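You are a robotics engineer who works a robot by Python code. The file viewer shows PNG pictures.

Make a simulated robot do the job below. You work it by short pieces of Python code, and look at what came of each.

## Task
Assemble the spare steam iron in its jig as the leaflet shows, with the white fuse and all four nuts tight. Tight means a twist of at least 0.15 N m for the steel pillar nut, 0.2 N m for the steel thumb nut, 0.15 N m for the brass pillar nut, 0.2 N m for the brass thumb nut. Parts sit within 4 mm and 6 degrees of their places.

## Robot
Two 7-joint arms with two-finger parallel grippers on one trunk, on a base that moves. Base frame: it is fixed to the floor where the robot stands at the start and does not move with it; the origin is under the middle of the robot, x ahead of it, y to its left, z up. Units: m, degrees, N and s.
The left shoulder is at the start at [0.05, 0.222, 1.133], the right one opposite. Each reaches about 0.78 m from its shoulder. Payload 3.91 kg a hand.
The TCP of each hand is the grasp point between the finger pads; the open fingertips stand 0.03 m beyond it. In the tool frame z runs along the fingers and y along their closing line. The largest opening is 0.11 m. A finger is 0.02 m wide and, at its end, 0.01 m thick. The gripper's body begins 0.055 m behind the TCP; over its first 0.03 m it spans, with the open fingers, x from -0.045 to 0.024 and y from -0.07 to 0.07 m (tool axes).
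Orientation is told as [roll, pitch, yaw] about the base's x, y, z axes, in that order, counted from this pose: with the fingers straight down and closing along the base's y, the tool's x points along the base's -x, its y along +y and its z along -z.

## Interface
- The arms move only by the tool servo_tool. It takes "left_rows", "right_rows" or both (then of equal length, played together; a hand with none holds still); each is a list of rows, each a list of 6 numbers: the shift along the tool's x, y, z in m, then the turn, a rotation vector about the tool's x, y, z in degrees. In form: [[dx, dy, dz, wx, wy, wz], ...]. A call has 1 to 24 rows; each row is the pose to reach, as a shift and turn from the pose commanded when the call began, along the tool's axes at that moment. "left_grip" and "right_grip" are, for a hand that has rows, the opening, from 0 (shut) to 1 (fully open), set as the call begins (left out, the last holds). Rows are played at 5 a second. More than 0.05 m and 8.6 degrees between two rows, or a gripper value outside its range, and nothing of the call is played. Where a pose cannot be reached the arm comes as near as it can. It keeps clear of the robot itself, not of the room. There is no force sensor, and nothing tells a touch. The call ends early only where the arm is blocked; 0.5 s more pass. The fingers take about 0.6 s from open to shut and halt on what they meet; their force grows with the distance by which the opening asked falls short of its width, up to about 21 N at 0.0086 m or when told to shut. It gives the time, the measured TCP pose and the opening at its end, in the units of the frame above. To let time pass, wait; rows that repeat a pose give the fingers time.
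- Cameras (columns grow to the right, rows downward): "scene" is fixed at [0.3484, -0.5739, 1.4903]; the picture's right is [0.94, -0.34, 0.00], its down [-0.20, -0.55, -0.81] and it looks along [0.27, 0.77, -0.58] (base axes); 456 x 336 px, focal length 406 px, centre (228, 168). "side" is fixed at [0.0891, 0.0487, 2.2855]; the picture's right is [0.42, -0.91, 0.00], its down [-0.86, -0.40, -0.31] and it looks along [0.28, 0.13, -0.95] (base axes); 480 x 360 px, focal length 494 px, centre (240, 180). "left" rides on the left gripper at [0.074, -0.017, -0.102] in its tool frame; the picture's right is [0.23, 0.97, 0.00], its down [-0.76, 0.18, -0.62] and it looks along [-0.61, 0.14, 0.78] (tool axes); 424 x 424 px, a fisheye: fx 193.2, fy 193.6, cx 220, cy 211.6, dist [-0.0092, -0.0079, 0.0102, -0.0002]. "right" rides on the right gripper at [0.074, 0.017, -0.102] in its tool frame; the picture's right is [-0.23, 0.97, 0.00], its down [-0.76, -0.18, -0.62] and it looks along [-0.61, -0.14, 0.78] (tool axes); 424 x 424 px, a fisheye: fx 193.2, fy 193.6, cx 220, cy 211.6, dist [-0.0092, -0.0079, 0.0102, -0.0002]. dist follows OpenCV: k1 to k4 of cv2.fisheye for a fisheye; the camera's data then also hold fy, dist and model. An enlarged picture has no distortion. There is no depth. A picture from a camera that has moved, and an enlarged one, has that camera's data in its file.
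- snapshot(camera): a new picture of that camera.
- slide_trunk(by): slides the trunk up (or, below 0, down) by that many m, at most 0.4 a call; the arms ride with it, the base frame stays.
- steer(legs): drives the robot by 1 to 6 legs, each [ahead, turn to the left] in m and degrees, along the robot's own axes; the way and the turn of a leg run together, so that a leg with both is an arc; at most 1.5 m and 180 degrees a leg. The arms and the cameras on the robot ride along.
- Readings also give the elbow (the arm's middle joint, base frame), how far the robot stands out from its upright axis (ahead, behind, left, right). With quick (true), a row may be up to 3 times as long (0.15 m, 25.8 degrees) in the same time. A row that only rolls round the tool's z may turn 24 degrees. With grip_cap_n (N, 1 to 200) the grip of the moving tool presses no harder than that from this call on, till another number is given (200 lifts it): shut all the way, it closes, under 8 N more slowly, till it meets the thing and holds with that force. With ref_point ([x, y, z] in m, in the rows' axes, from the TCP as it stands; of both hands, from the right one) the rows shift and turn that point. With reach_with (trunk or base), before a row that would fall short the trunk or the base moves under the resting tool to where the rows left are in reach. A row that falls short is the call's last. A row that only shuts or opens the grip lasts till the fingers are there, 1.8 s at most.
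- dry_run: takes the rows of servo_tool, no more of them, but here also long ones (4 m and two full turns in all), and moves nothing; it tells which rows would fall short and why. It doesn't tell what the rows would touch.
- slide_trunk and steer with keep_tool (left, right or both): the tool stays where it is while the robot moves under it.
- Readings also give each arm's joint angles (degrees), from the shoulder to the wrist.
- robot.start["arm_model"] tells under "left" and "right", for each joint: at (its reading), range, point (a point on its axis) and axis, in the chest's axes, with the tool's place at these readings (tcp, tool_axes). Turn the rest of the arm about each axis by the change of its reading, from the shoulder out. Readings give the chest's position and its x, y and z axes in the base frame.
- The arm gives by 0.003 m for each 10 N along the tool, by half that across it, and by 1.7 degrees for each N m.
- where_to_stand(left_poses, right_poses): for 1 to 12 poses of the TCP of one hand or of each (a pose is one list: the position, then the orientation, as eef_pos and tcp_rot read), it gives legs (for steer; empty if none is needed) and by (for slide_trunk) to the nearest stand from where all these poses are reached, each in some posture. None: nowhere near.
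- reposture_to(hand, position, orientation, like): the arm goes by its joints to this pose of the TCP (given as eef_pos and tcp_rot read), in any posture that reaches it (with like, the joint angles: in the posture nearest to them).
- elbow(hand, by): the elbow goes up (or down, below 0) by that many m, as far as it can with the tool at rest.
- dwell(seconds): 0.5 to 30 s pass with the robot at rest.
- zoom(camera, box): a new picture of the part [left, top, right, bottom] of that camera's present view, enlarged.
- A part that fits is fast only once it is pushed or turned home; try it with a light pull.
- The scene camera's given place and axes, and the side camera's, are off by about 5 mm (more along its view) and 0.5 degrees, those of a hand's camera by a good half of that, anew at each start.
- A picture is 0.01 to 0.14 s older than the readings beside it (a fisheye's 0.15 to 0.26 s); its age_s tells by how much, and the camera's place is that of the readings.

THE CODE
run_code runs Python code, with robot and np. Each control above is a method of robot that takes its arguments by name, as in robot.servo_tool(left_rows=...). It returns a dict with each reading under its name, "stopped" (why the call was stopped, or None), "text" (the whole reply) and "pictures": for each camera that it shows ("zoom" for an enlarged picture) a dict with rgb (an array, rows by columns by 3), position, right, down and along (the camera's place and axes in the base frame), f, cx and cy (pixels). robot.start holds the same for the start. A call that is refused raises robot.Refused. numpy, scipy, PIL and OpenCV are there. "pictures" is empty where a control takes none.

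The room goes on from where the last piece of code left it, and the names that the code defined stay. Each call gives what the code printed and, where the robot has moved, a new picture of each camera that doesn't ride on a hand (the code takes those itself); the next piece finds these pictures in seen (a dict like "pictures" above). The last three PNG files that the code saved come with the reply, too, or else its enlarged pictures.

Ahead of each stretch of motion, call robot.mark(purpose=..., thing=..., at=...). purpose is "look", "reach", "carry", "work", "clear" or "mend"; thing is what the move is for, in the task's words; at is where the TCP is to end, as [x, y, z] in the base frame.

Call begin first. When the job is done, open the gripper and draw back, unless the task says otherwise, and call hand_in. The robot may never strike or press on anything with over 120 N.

Request:
begin()

```text
The code runs in /workdir/runs/start0.
time: 0.0
left_eef_pos: [0.3838, 0.2984, 1.1108]
left_tcp_rot: [0.0, -0.1, 0.0]
left_finger_gap: 0.1103
left_joint angles: [-22.7, 127.8, 35.9, 106.7, -54.9, 87.0, -145.1]
left_elbow: [0.1381, 0.4525, 1.3039]
right_eef_pos: [0.327, -0.0966, 1.05]
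right_tcp_rot: [0.0, 0.1, 0.0]
right_finger_gap: 0.1101
right_joint angles: [88.5, 32.0, -65.6, 121.1, -78.4, 110.7, -89.1]
right_elbow: [0.3149, -0.3645, 1.1339]
trunk travel left (down, up): [-0.375, 0.107]
robot x, y, heading: [0.0006, -0.0004, 0.2]
stands out: [0.432, 0.293, 0.525, 0.432]
chest position: [0.001, -0.0001, 1.1319]
chest axes: [[1.0, 0.0, 0.0], [0.0, 1.0, 0.0], [0.0, 0.0, 1.0]]
at 0 s; pictures: scene, side
```

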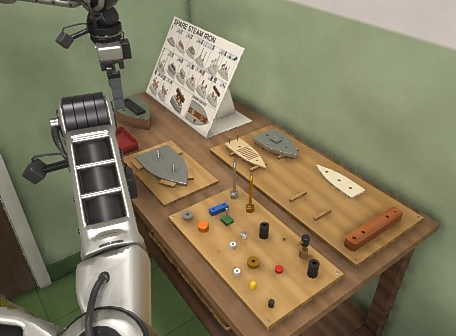

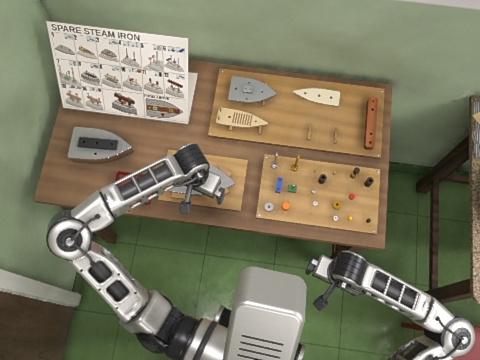

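```python
from PIL import Image
print({k:v for k,v in robot.start.items() if k not in('pictures','text')})
def save(p,name,s=1):
    im=Image.fromarray(p['rgb'])
    if s!=1: im=im.resize((int(im.width*s),int(im.height*s)),Image.LANCZOS)
    im.save(name)
r=robot.zoom(camera='side',box=[40,15,200,135])
print(r['text']); print({k:v for k,v in r['pictures']['zoom'].items() if k!='rgb'}, r['pictures']['zoom']['rgb'].shape)
save(r['pictures']['zoom'],'a.png',2)
r=robot.zoom(camera='scene',box=[140,10,260,140])
save(r['pictures']['zoom'],'b.png',2)
```

```text
{'stopped': None, 'time': 0.0, 'left_eef_pos': [0.3838, 0.2984, 1.1108], 'left_tcp_rot': [0.0, -0.1, 0.0], 'left_finger_gap': 0.1103, 'left_joint angles': [-22.7, 127.8, 35.9, 106.7, -54.9, 87.0, -145.1], 'left_elbow': [0.1381, 0.4525, 1.3039], 'right_eef_pos': [0.327, -0.0966, 1.05], 'right_tcp_rot': [0.0, 0.1, 0.0], 'right_finger_gap': 0.1101, 'right_joint angles': [88.5, 32.0, -65.6, 121.1, -78.4, 110.7, -89.1], 'right_elbow': [0.3149, -0.3645, 1.1339], 'trunk travel left (down, up)': [-0.375, 0.107], 'robot x, y, heading': [0.0006, -0.0004, 0.2], 'stands out': [0.432, 0.293, 0.525, 0.432], 'chest position': [0.001, -0.0001, 1.1319], 'chest axes': [[1.0, 0.0, 0.0], [0.0, 1.0, 0.0], [0.0, 0.0, 1.0]], 'arm_model': {'left': {'at': [-22.68, 127.76, 35.86, 106.74, -54.92, 86.96, -145.09], 'range': [[-66.0, 170.0], [-23.0, 147.0], [-147.0, 147.0], [2.0, 144.0], [-164.0, 164.0], [-115.0, 115.0], [-172.0, 172.0]], 'point': [[0.05, 0.1578, 0.0], [0.05, 0.2222, 0.0], [0.0711, 0.2928, 0.0504], [0.1388, 0.4503, 0.1704], [0.2242, 0.4108, 0.1771], [0.3846, 0.2989, 0.1667], [0.3846, 0.2989, 0.1117]], 'axis': [[0.0, -1.0, 0.0], [0.9226, 0.0, -0.3856], [-0.2362, -0.7906, -0.565], [0.2934, 0.4963, -0.8171], [-0.8191, 0.5713, 0.0528],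 [0.5721, 0.8202, 0.0002], [-0.0002, -0.0001, 1.0]], 'slides': [False, False, False, False, False, False, False], 'tcp': [0.3846, 0.2989, -0.0233], 'tool_axes': [[-1.0, -0.0003, -0.0002], [-0.0003, 1.0, 0.0001], [0.0002, 0.0001, -1.0]]}, 'right': {'at': [88.52, 32.03, -65.65, 121.06, -78.36, 110.7, -89.07], 'range': [[-66.0, 170.0], [-23.0, 147.0], [-147.0, 147.0], [2.0, 144.0], [-164.0, 164.0], [-115.0, 115.0], [-172.0, 172.0]], 'point': [[0.05, -0.1578, 0.0], [0.05, -0.2222, 0.0], [0.1257, -0.2696, -0.0019], [0.3121, -0.3646, 0.0015], [0.3304, -0.2795, 0.0378], [0.3276, -0.0964, 0.1071], [0.3275, -0.0964, 0.0521]], 'axis': [[0.0, -1.0, 0.0], [-0.0258, 0.0, -0.9997], [0.8475, -0.5303, -0.0218], [-0.1951, -0.3496, 0.9164], [-0.0144, 0.9352, 0.3537], [-0.9999, -0.0158, 0.0012], [-0.0012, 0.0003, -1.0]], 'slides': [False, False, False, False, False, False, False], 'tcp': [0.3273, -0.0963, -0.0829], 'tool_axes': [[-1.0, 0.0005, 0.0012], [0.0005, 1.0, 0.0003], [-0.0012, 0.0003, -1.0]]}}}
3.00 times; it has an f, cx and cy of its own
{'position': array([0.0891, 0.0487, 2.2855]), 'right': array([ 0.4241, -0.9056,  0.    ]), 'down': array([-0.8605, -0.403 , -0.3115]), 'along': array([ 0.2821,  0.1321, -0.9502]), 'f': 1483.6, 'cx': 600.0, 'cy': 495.0, 'age_s': 0.014} (360, 480, 3)
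at 0 s; pictures: a.png, b.png
```

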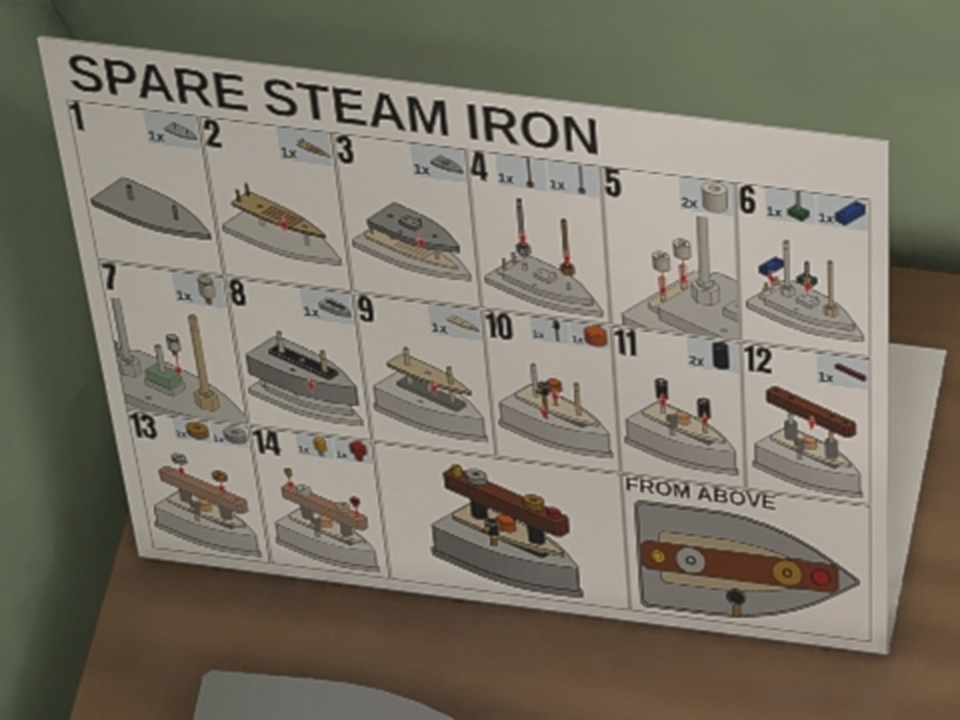

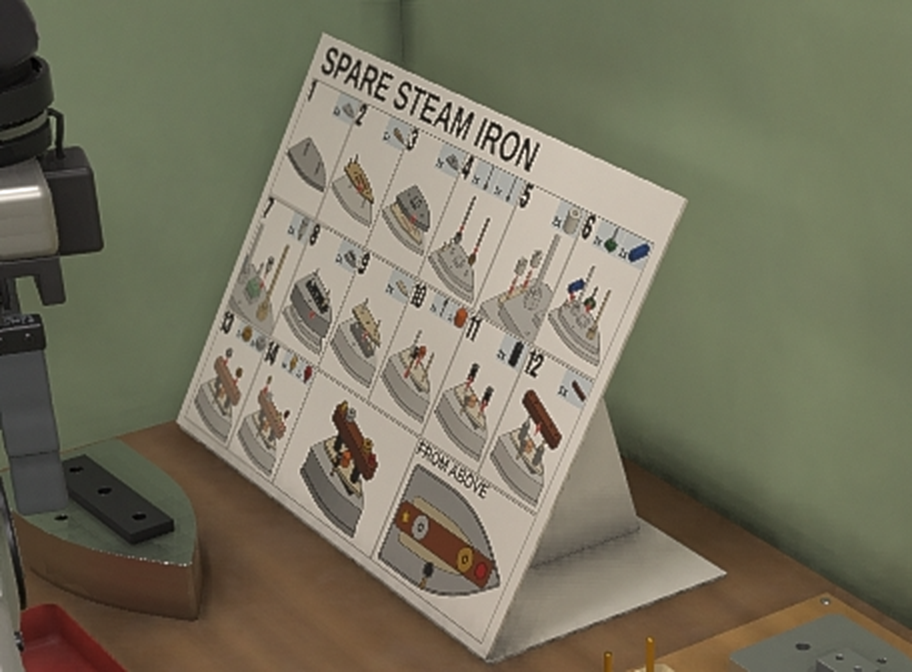

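```python
def zoom(cam,box,name=None,s=2):
    r=robot.zoom(camera=cam,box=box); p=r['pictures']['zoom']
    if name: save(p,name,s)
    return p
zoom('side',[48,28,124,85],'a.png',2.5)
zoom('side',[114,35,190,92],'b.png',2.5)
zoom('side',[53,56,129,113],'c.png',2.5)
```

```text
at 0 s; pictures: a.png, b.png, c.png
```

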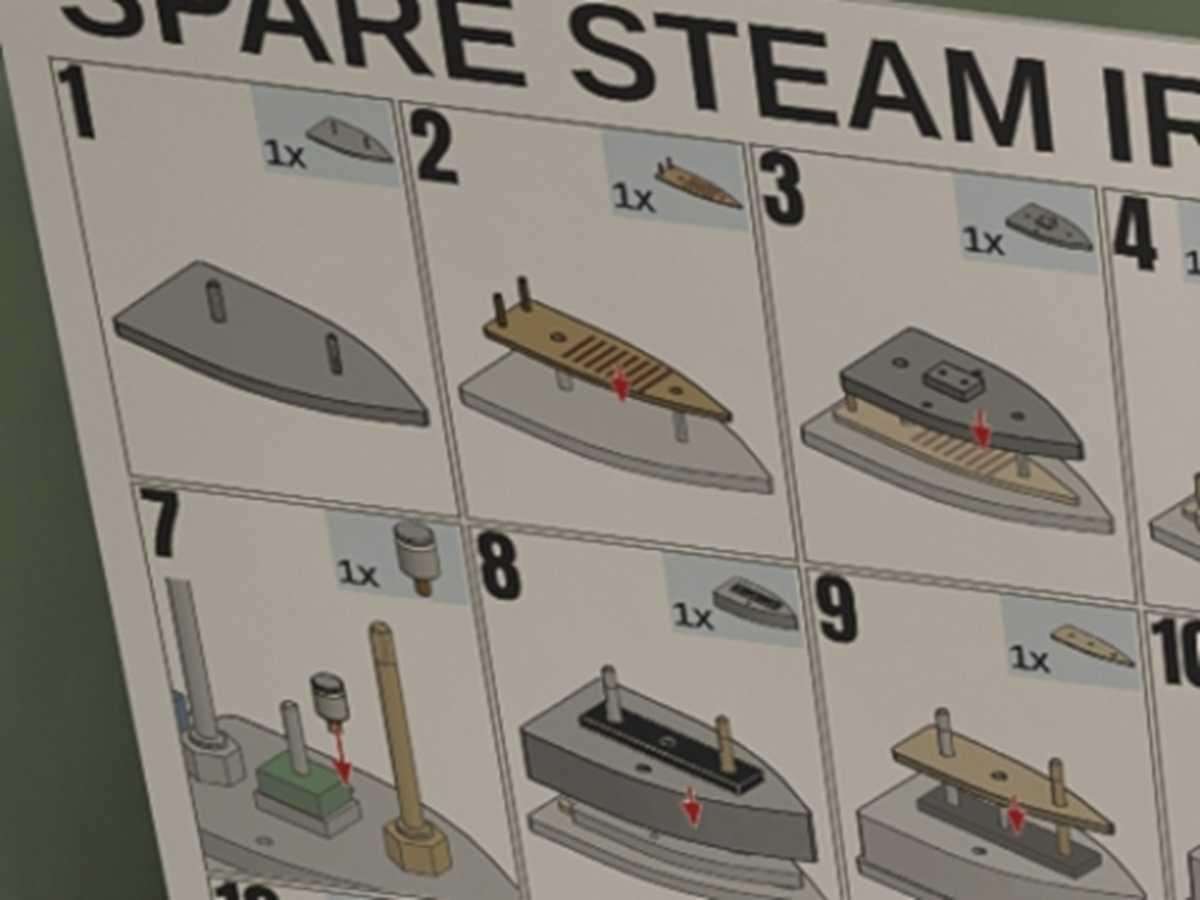

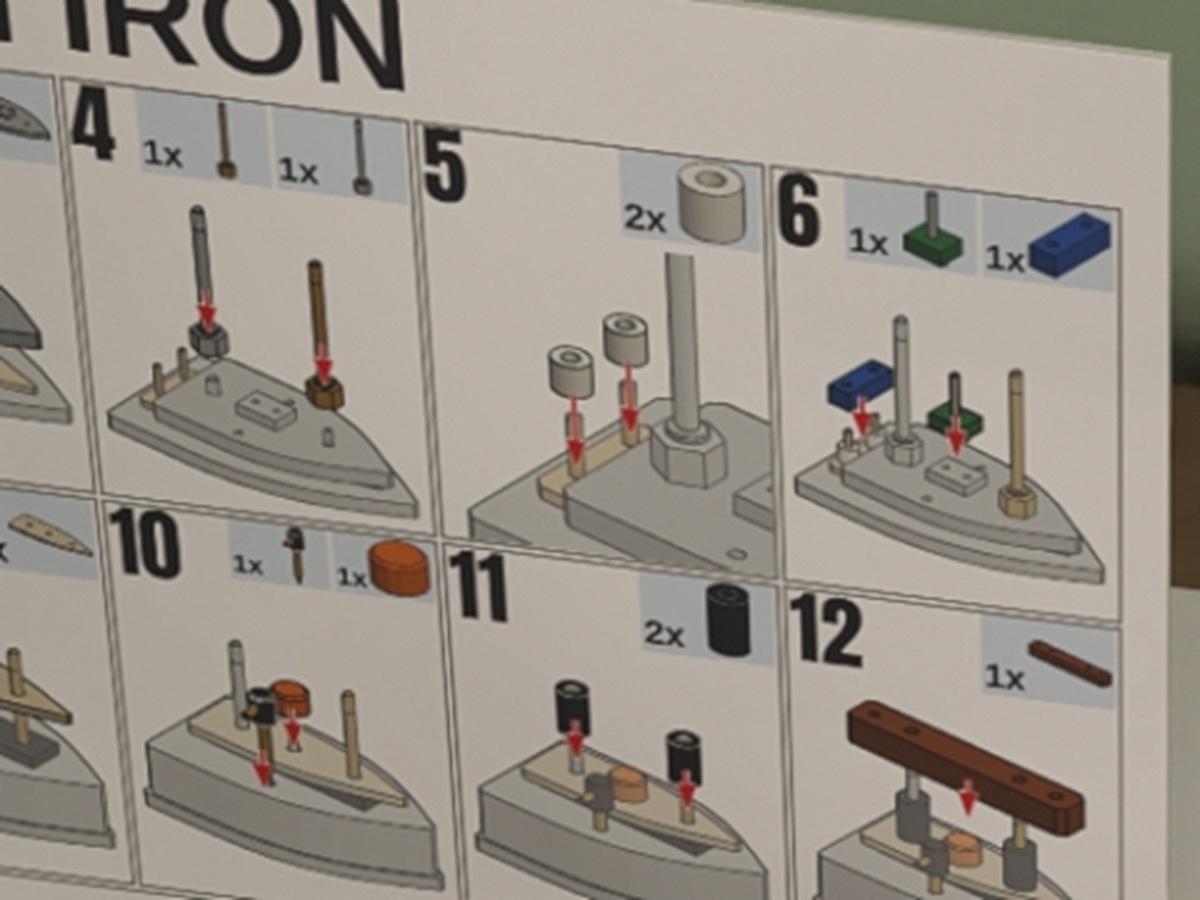

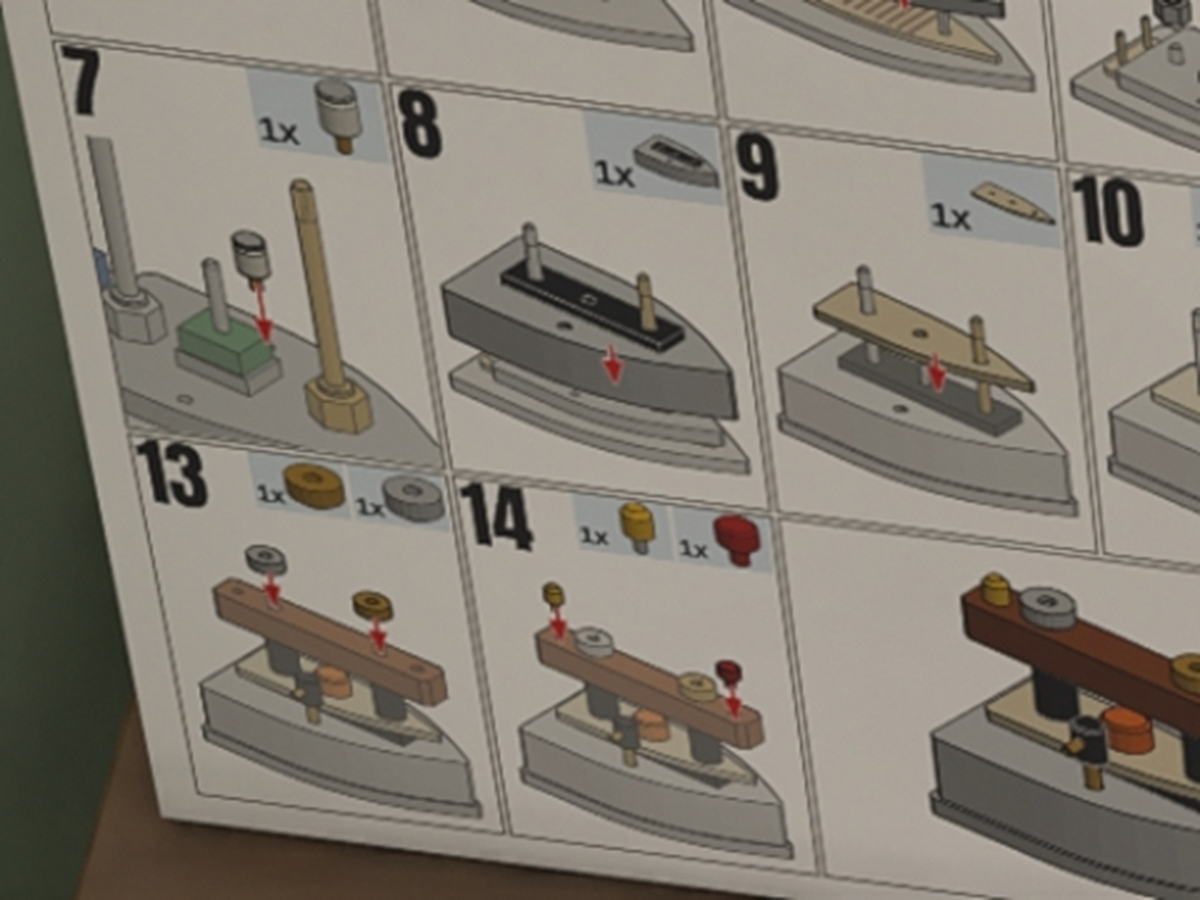

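```python
zoom('side',[116,65,192,122],'a.png',2.5)
zoom('side',[250,140,390,245],'b.png',2.5)
zoom('side',[200,55,395,175],'c.png',2.5)
```

```text
at 0 s; pictures: a.png, b.png, c.png
```

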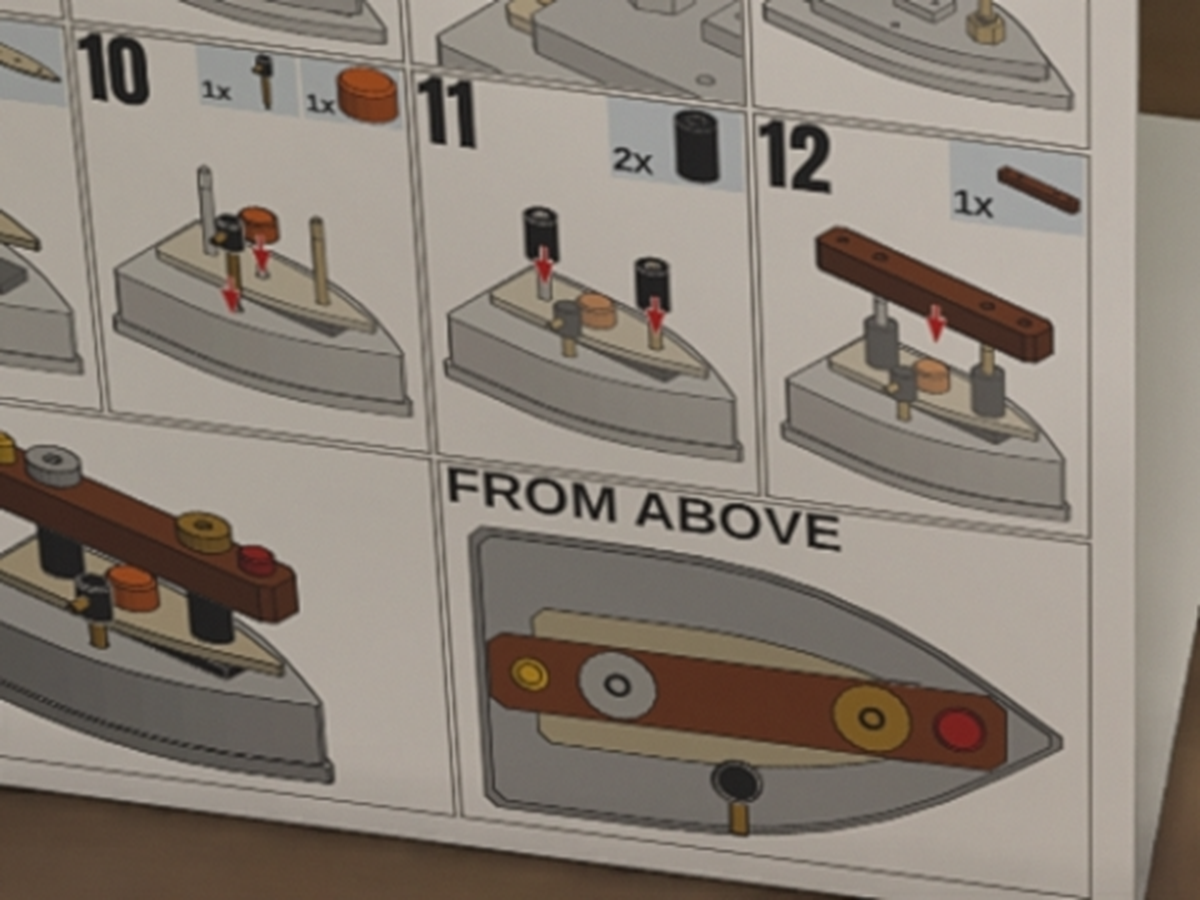

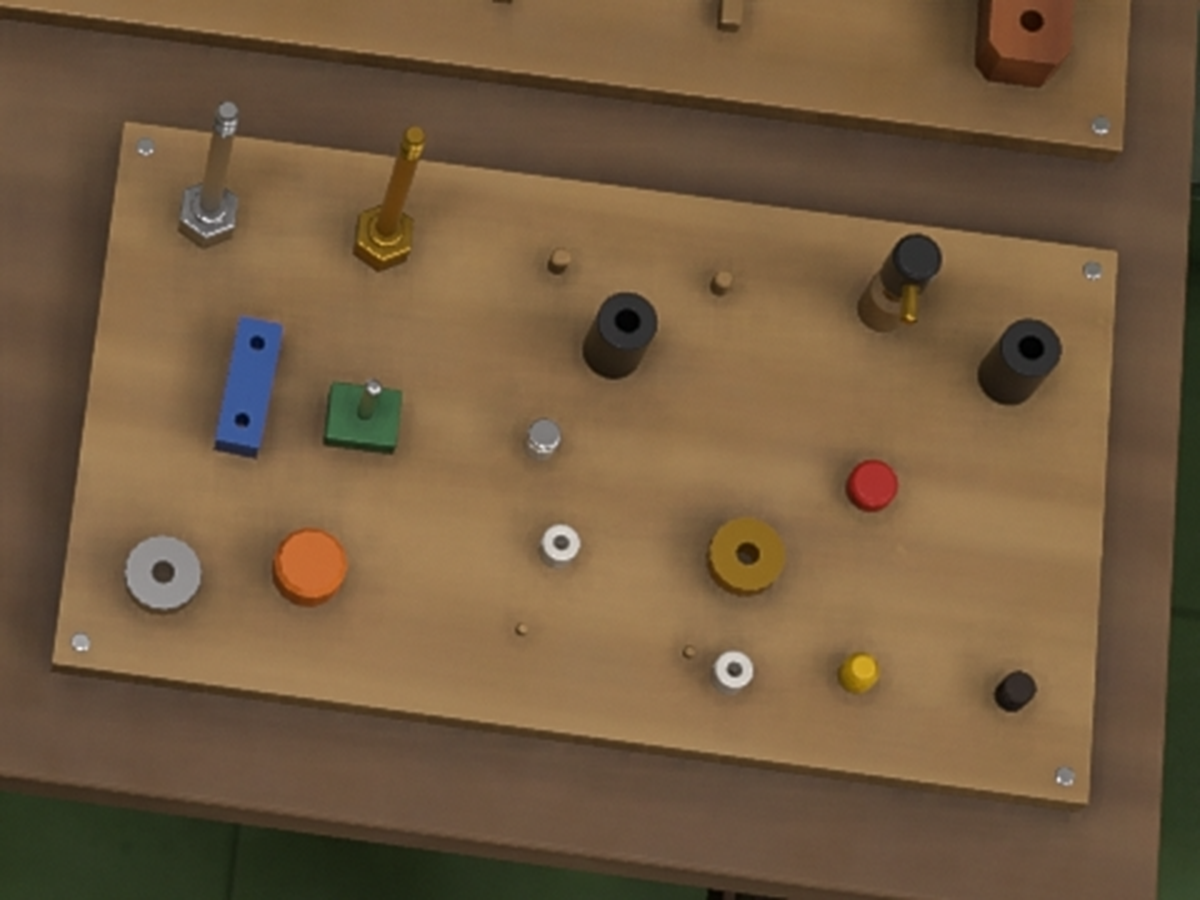

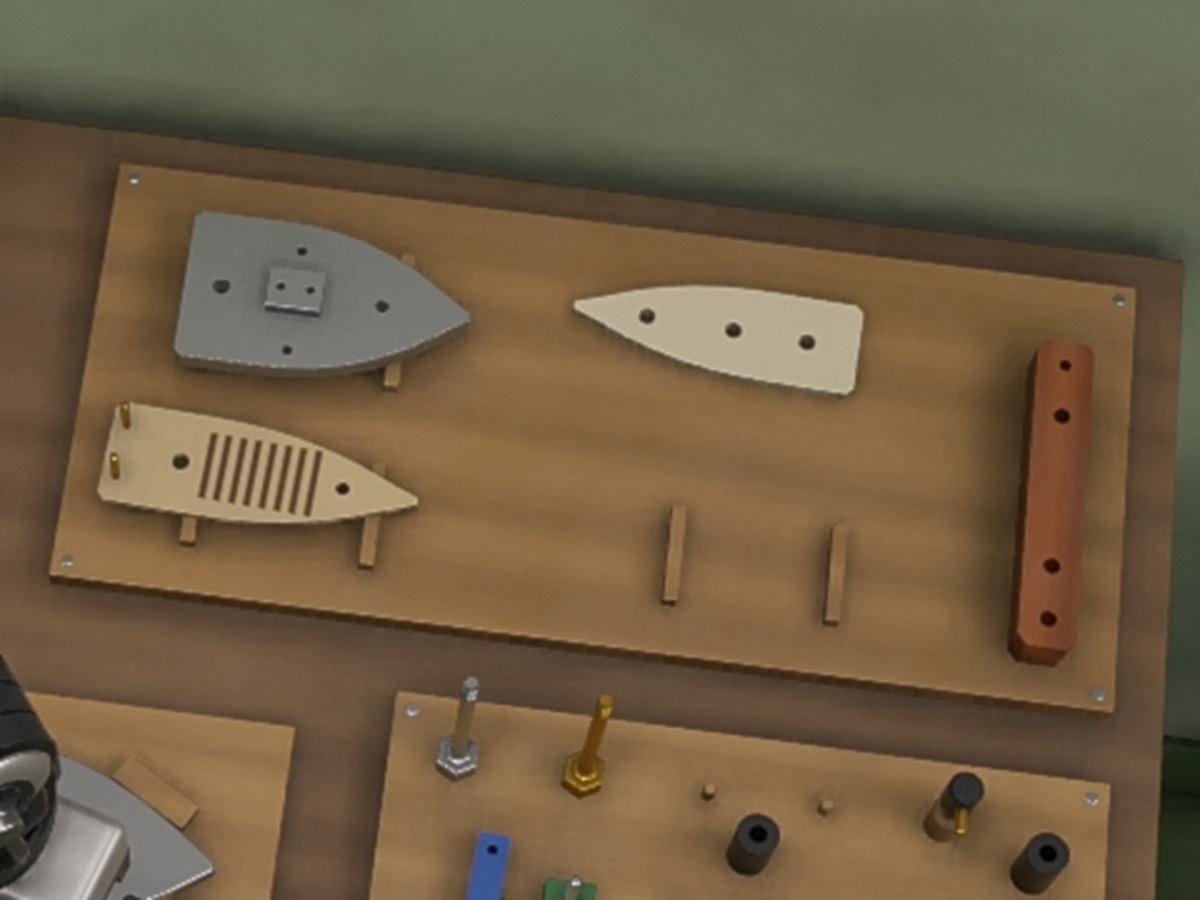

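```python
zoom('side',[55,105,255,225],'a.png',2.5)
zoom('scene',[160,155,350,335],'b.png',2.5)
zoom('scene',[105,80,315,215],'c.png',2.5)
```

```text
at 0 s; pictures: a.png, b.png, c.png
```

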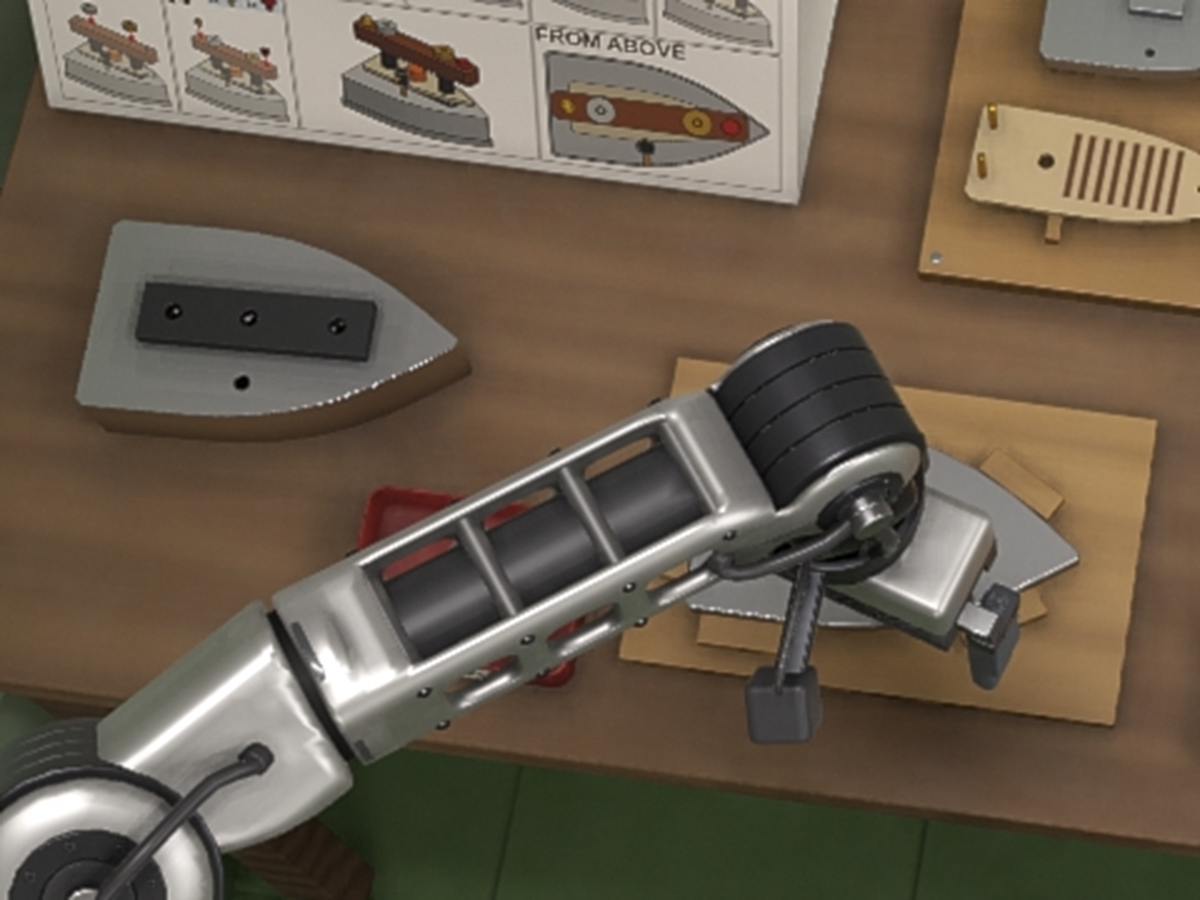

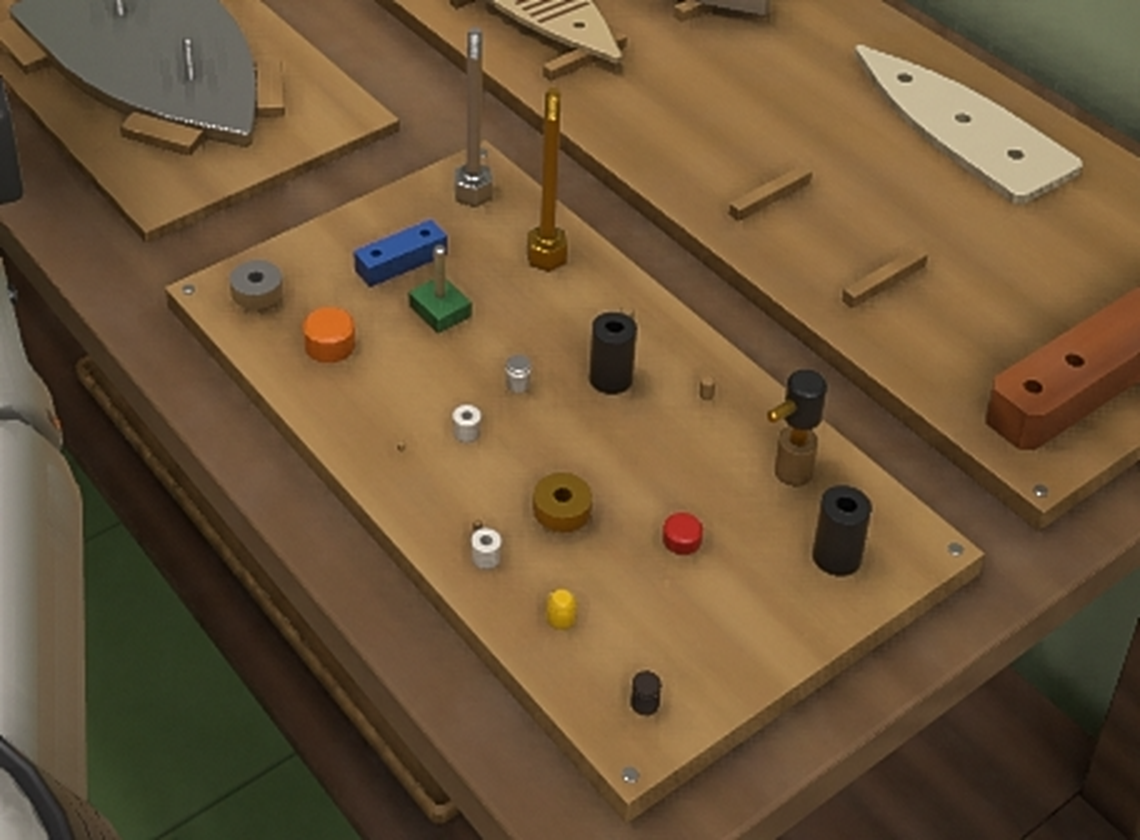

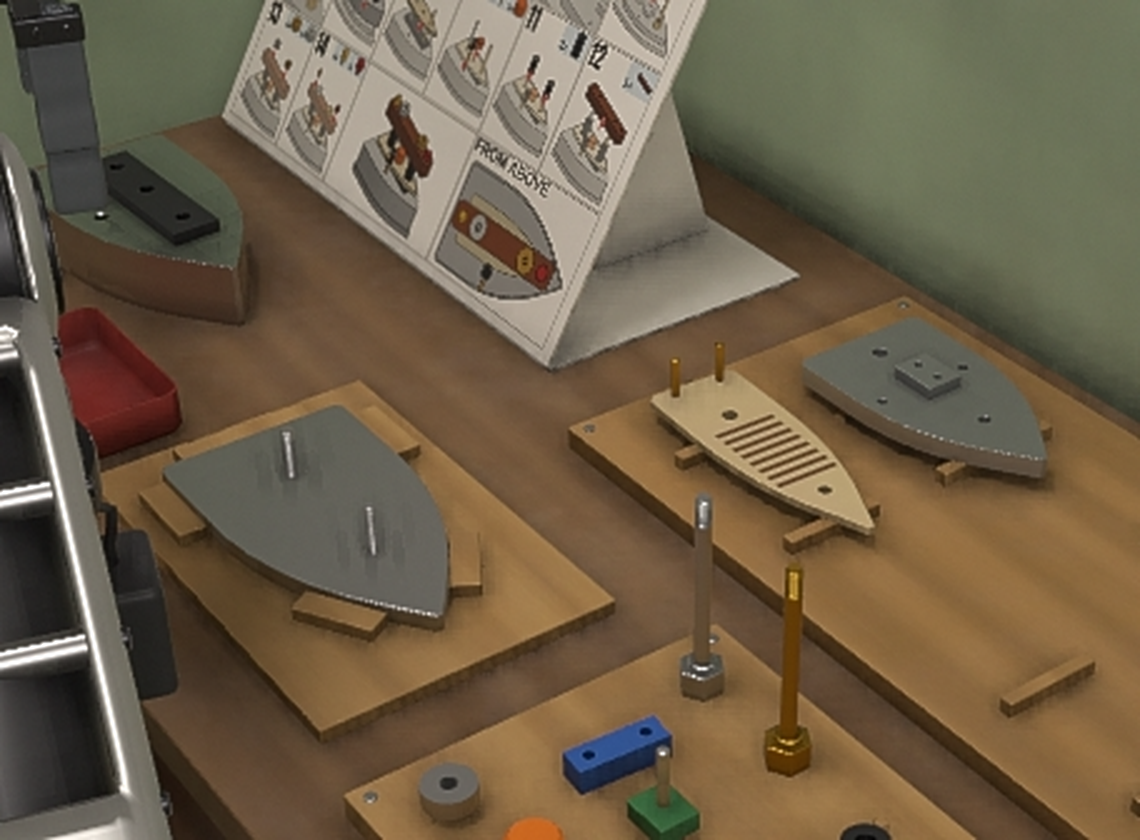

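```python
rl=robot.snapshot(camera='left'); rr=robot.snapshot(camera='right')
print(rl['text'])
for r,c in((rl,'left'),(rr,'right')):
    p=r['pictures'][c]; print({k:v for k,v in p.items() if k!='rgb'})
save(rl['pictures']['left'],'a.png',2.2); save(rr['pictures']['right'],'b.png',2.2)
zoom('scene',[240,115,440,265],'c.png',2.5)
```

```text
taken
{'position': array([0.3106, 0.2807, 1.2118]), 'right': array([-0.2288,  0.9735, -0.0011]), 'down': array([0.7612, 0.1796, 0.6232]), 'along': array([ 0.6068,  0.1417, -0.7821]), 'f': 193.2, 'cx': 220.0, 'cy': 211.6, 'fy': 193.6, 'dist': array([-0.0092, -0.0079,  0.0102, -0.0002]), 'model': 'fisheye', 'age_s': 0.197}
{'position': array([ 0.2539, -0.0793,  1.1536]), 'right': array([ 2.286e-01,  9.735e-01, -2.000e-04]), 'down': array([ 0.7624, -0.1789,  0.6219]), 'along': array([ 0.6054, -0.1423, -0.783 ]), 'f': 193.2, 'cx': 220.0, 'cy': 211.6, 'fy': 193.6, 'dist': array([-0.0092, -0.0079,  0.0102, -0.0002]), 'model': 'fisheye', 'age_s': 0.181}
at 0 s; pictures: a.png, b.png, c.png
```

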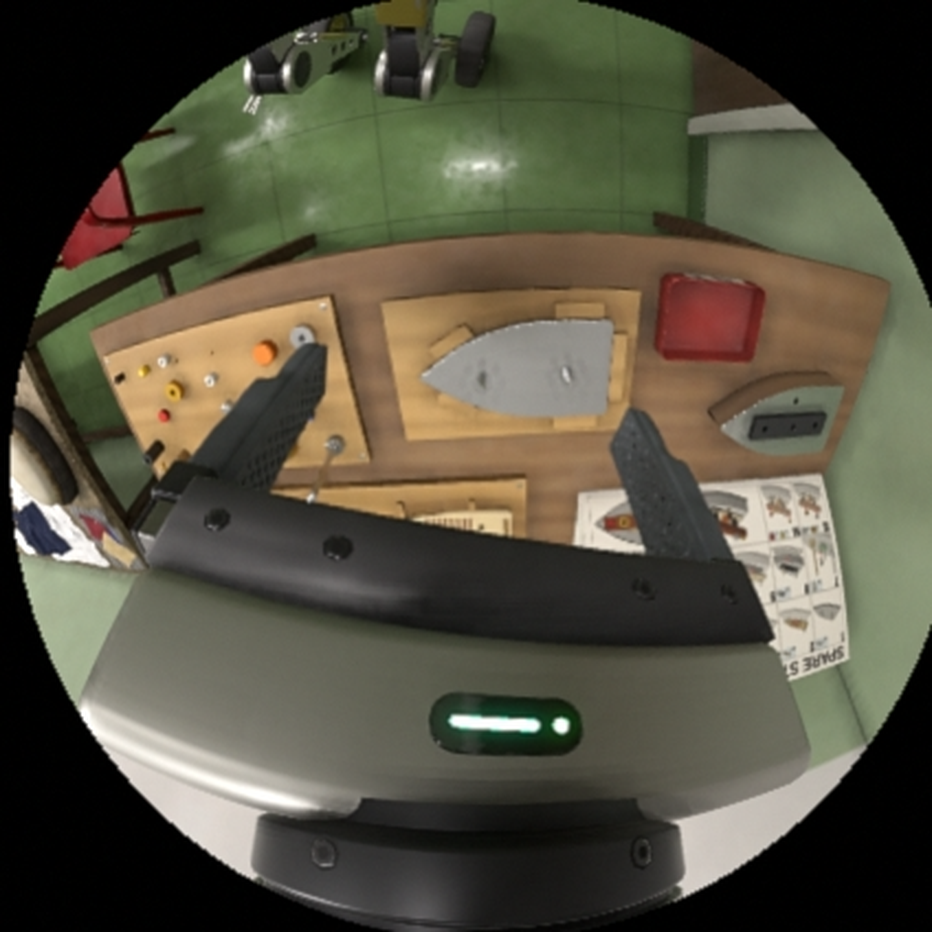

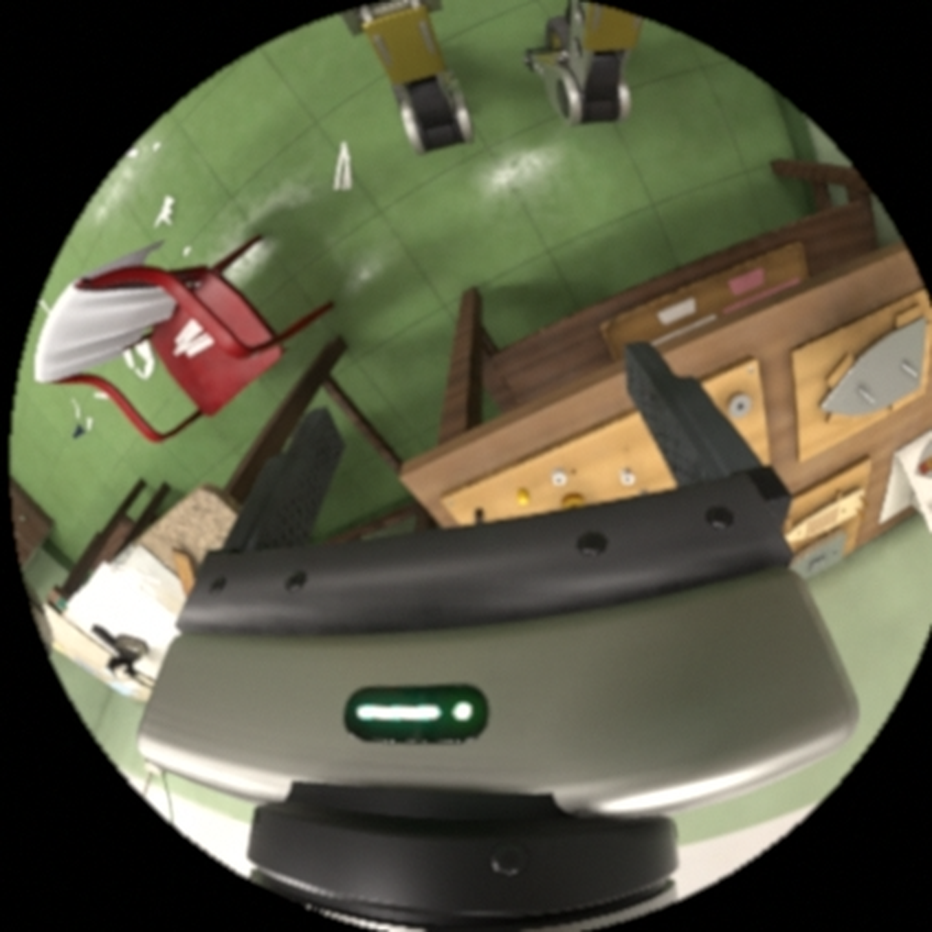

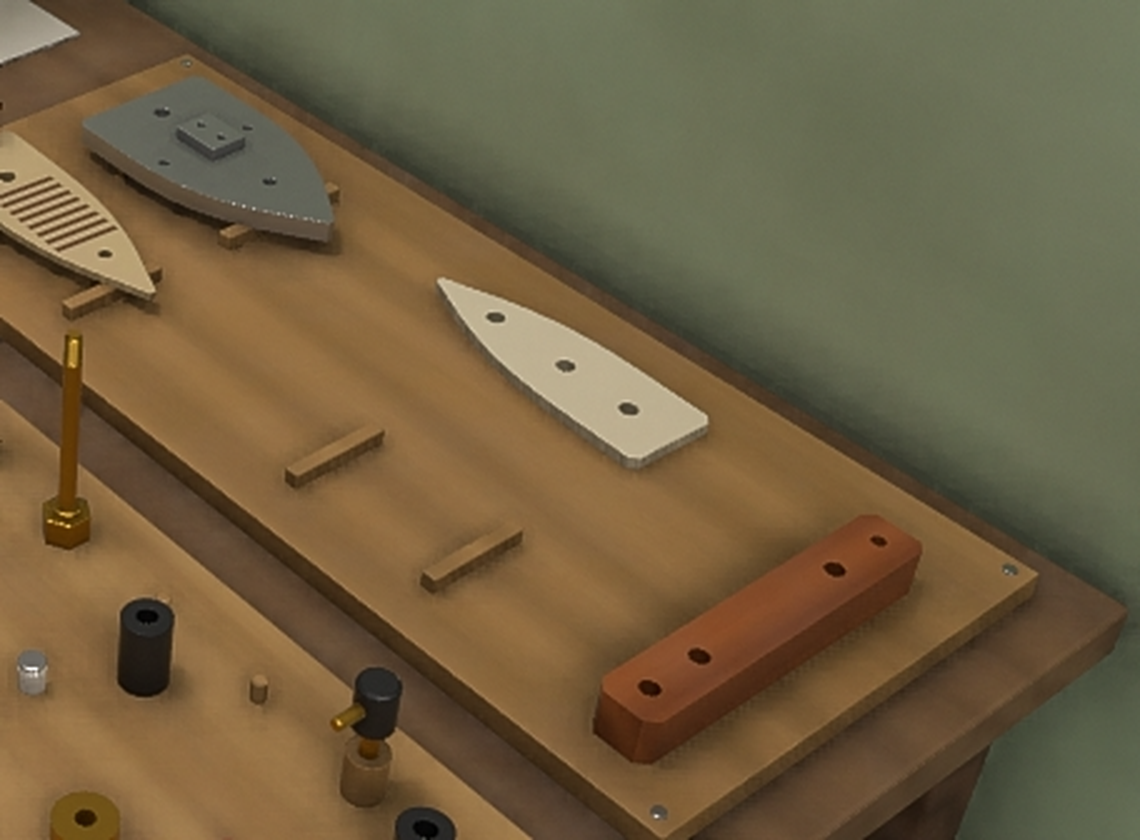

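```python
import time, cv2, pickle
from scipy.spatial.transform import Rotation as Rot
from scipy.optimize import least_squares
def mosaic(cam,box,k=6):
    W,H={'side':(480,360),'scene':(456,336)}[cam]
    w,h=W//k,H//k
    x0,y0,x1,y1=box
    nx=int(np.ceil((x1-x0)/w)); ny=int(np.ceil((y1-y0)/h))
    x0=min(x0,W-nx*w); y0=min(y0,H-ny*h)
    out=np.zeros((ny*H,nx*W,3),np.uint8); P=None
    for j in range(ny):
        for i in range(nx):
            p=robot.zoom(camera=cam,box=[x0+i*w,y0+j*h,x0+(i+1)*w,y0+(j+1)*h])['pictures']['zoom']
            out[j*H:(j+1)*H,i*W:(i+1)*W]=p['rgb']
            if P is None: P=dict(p)
    P['rgb']=out; P['cam']=cam
    return P
t=time.time()
S0=mosaic('side',[50,55,400,245]); C0=mosaic('scene',[100,80,440,335])
print(time.time()-t)
for P in(S0,C0): print({k:v for k,v in P.items() if k!='rgb'},P['rgb'].shape)
z=robot.zoom(camera='left',box=[180,130,290,240]); p=z['pictures']['zoom']; print(z['text'],{k:v for k,v in p.items() if k!='rgb'},p['rgb'].shape)
save(p,'c.png',2)
save(S0,'a.png',0.6); save(C0,'b.png',0.6)
```

```text
15.572486162185669
{'position': array([0.0891, 0.0487, 2.2855]), 'right': array([ 0.4241, -0.9056,  0.    ]), 'down': array([-0.8605, -0.403 , -0.3115]), 'along': array([ 0.2821,  0.1321, -0.9502]), 'f': 2967.3, 'cx': 1140.0, 'cy': 750.0, 'age_s': 0.014, 'cam': 'side'} (1440, 2400, 3)
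{'position': array([ 0.3484, -0.5739,  1.4903]), 'right': array([ 0.9421, -0.3352,  0.    ]), 'down': array([-0.1956, -0.5497, -0.8122]), 'along': array([ 0.2722,  0.7652, -0.5834]), 'f': 2438.0, 'cx': 912.0, 'cy': 672.0, 'age_s': 0.045, 'cam': 'scene'} (1680, 2280, 3)
3.48 times; it has an f, cx and cy of its own {'position': array([0.3106, 0.2807, 1.2118]), 'right': array([-0.2288,  0.9735, -0.0011]), 'down': array([0.7612, 0.1796, 0.6232]), 'along': array([ 0.6068,  0.1417, -0.7821]), 'f': 671.6, 'cx': 150.6, 'cy': 318.8, 'age_s': 0.197} (424, 424, 3)
at 0 s; pictures: c.png, a.png, b.png
```

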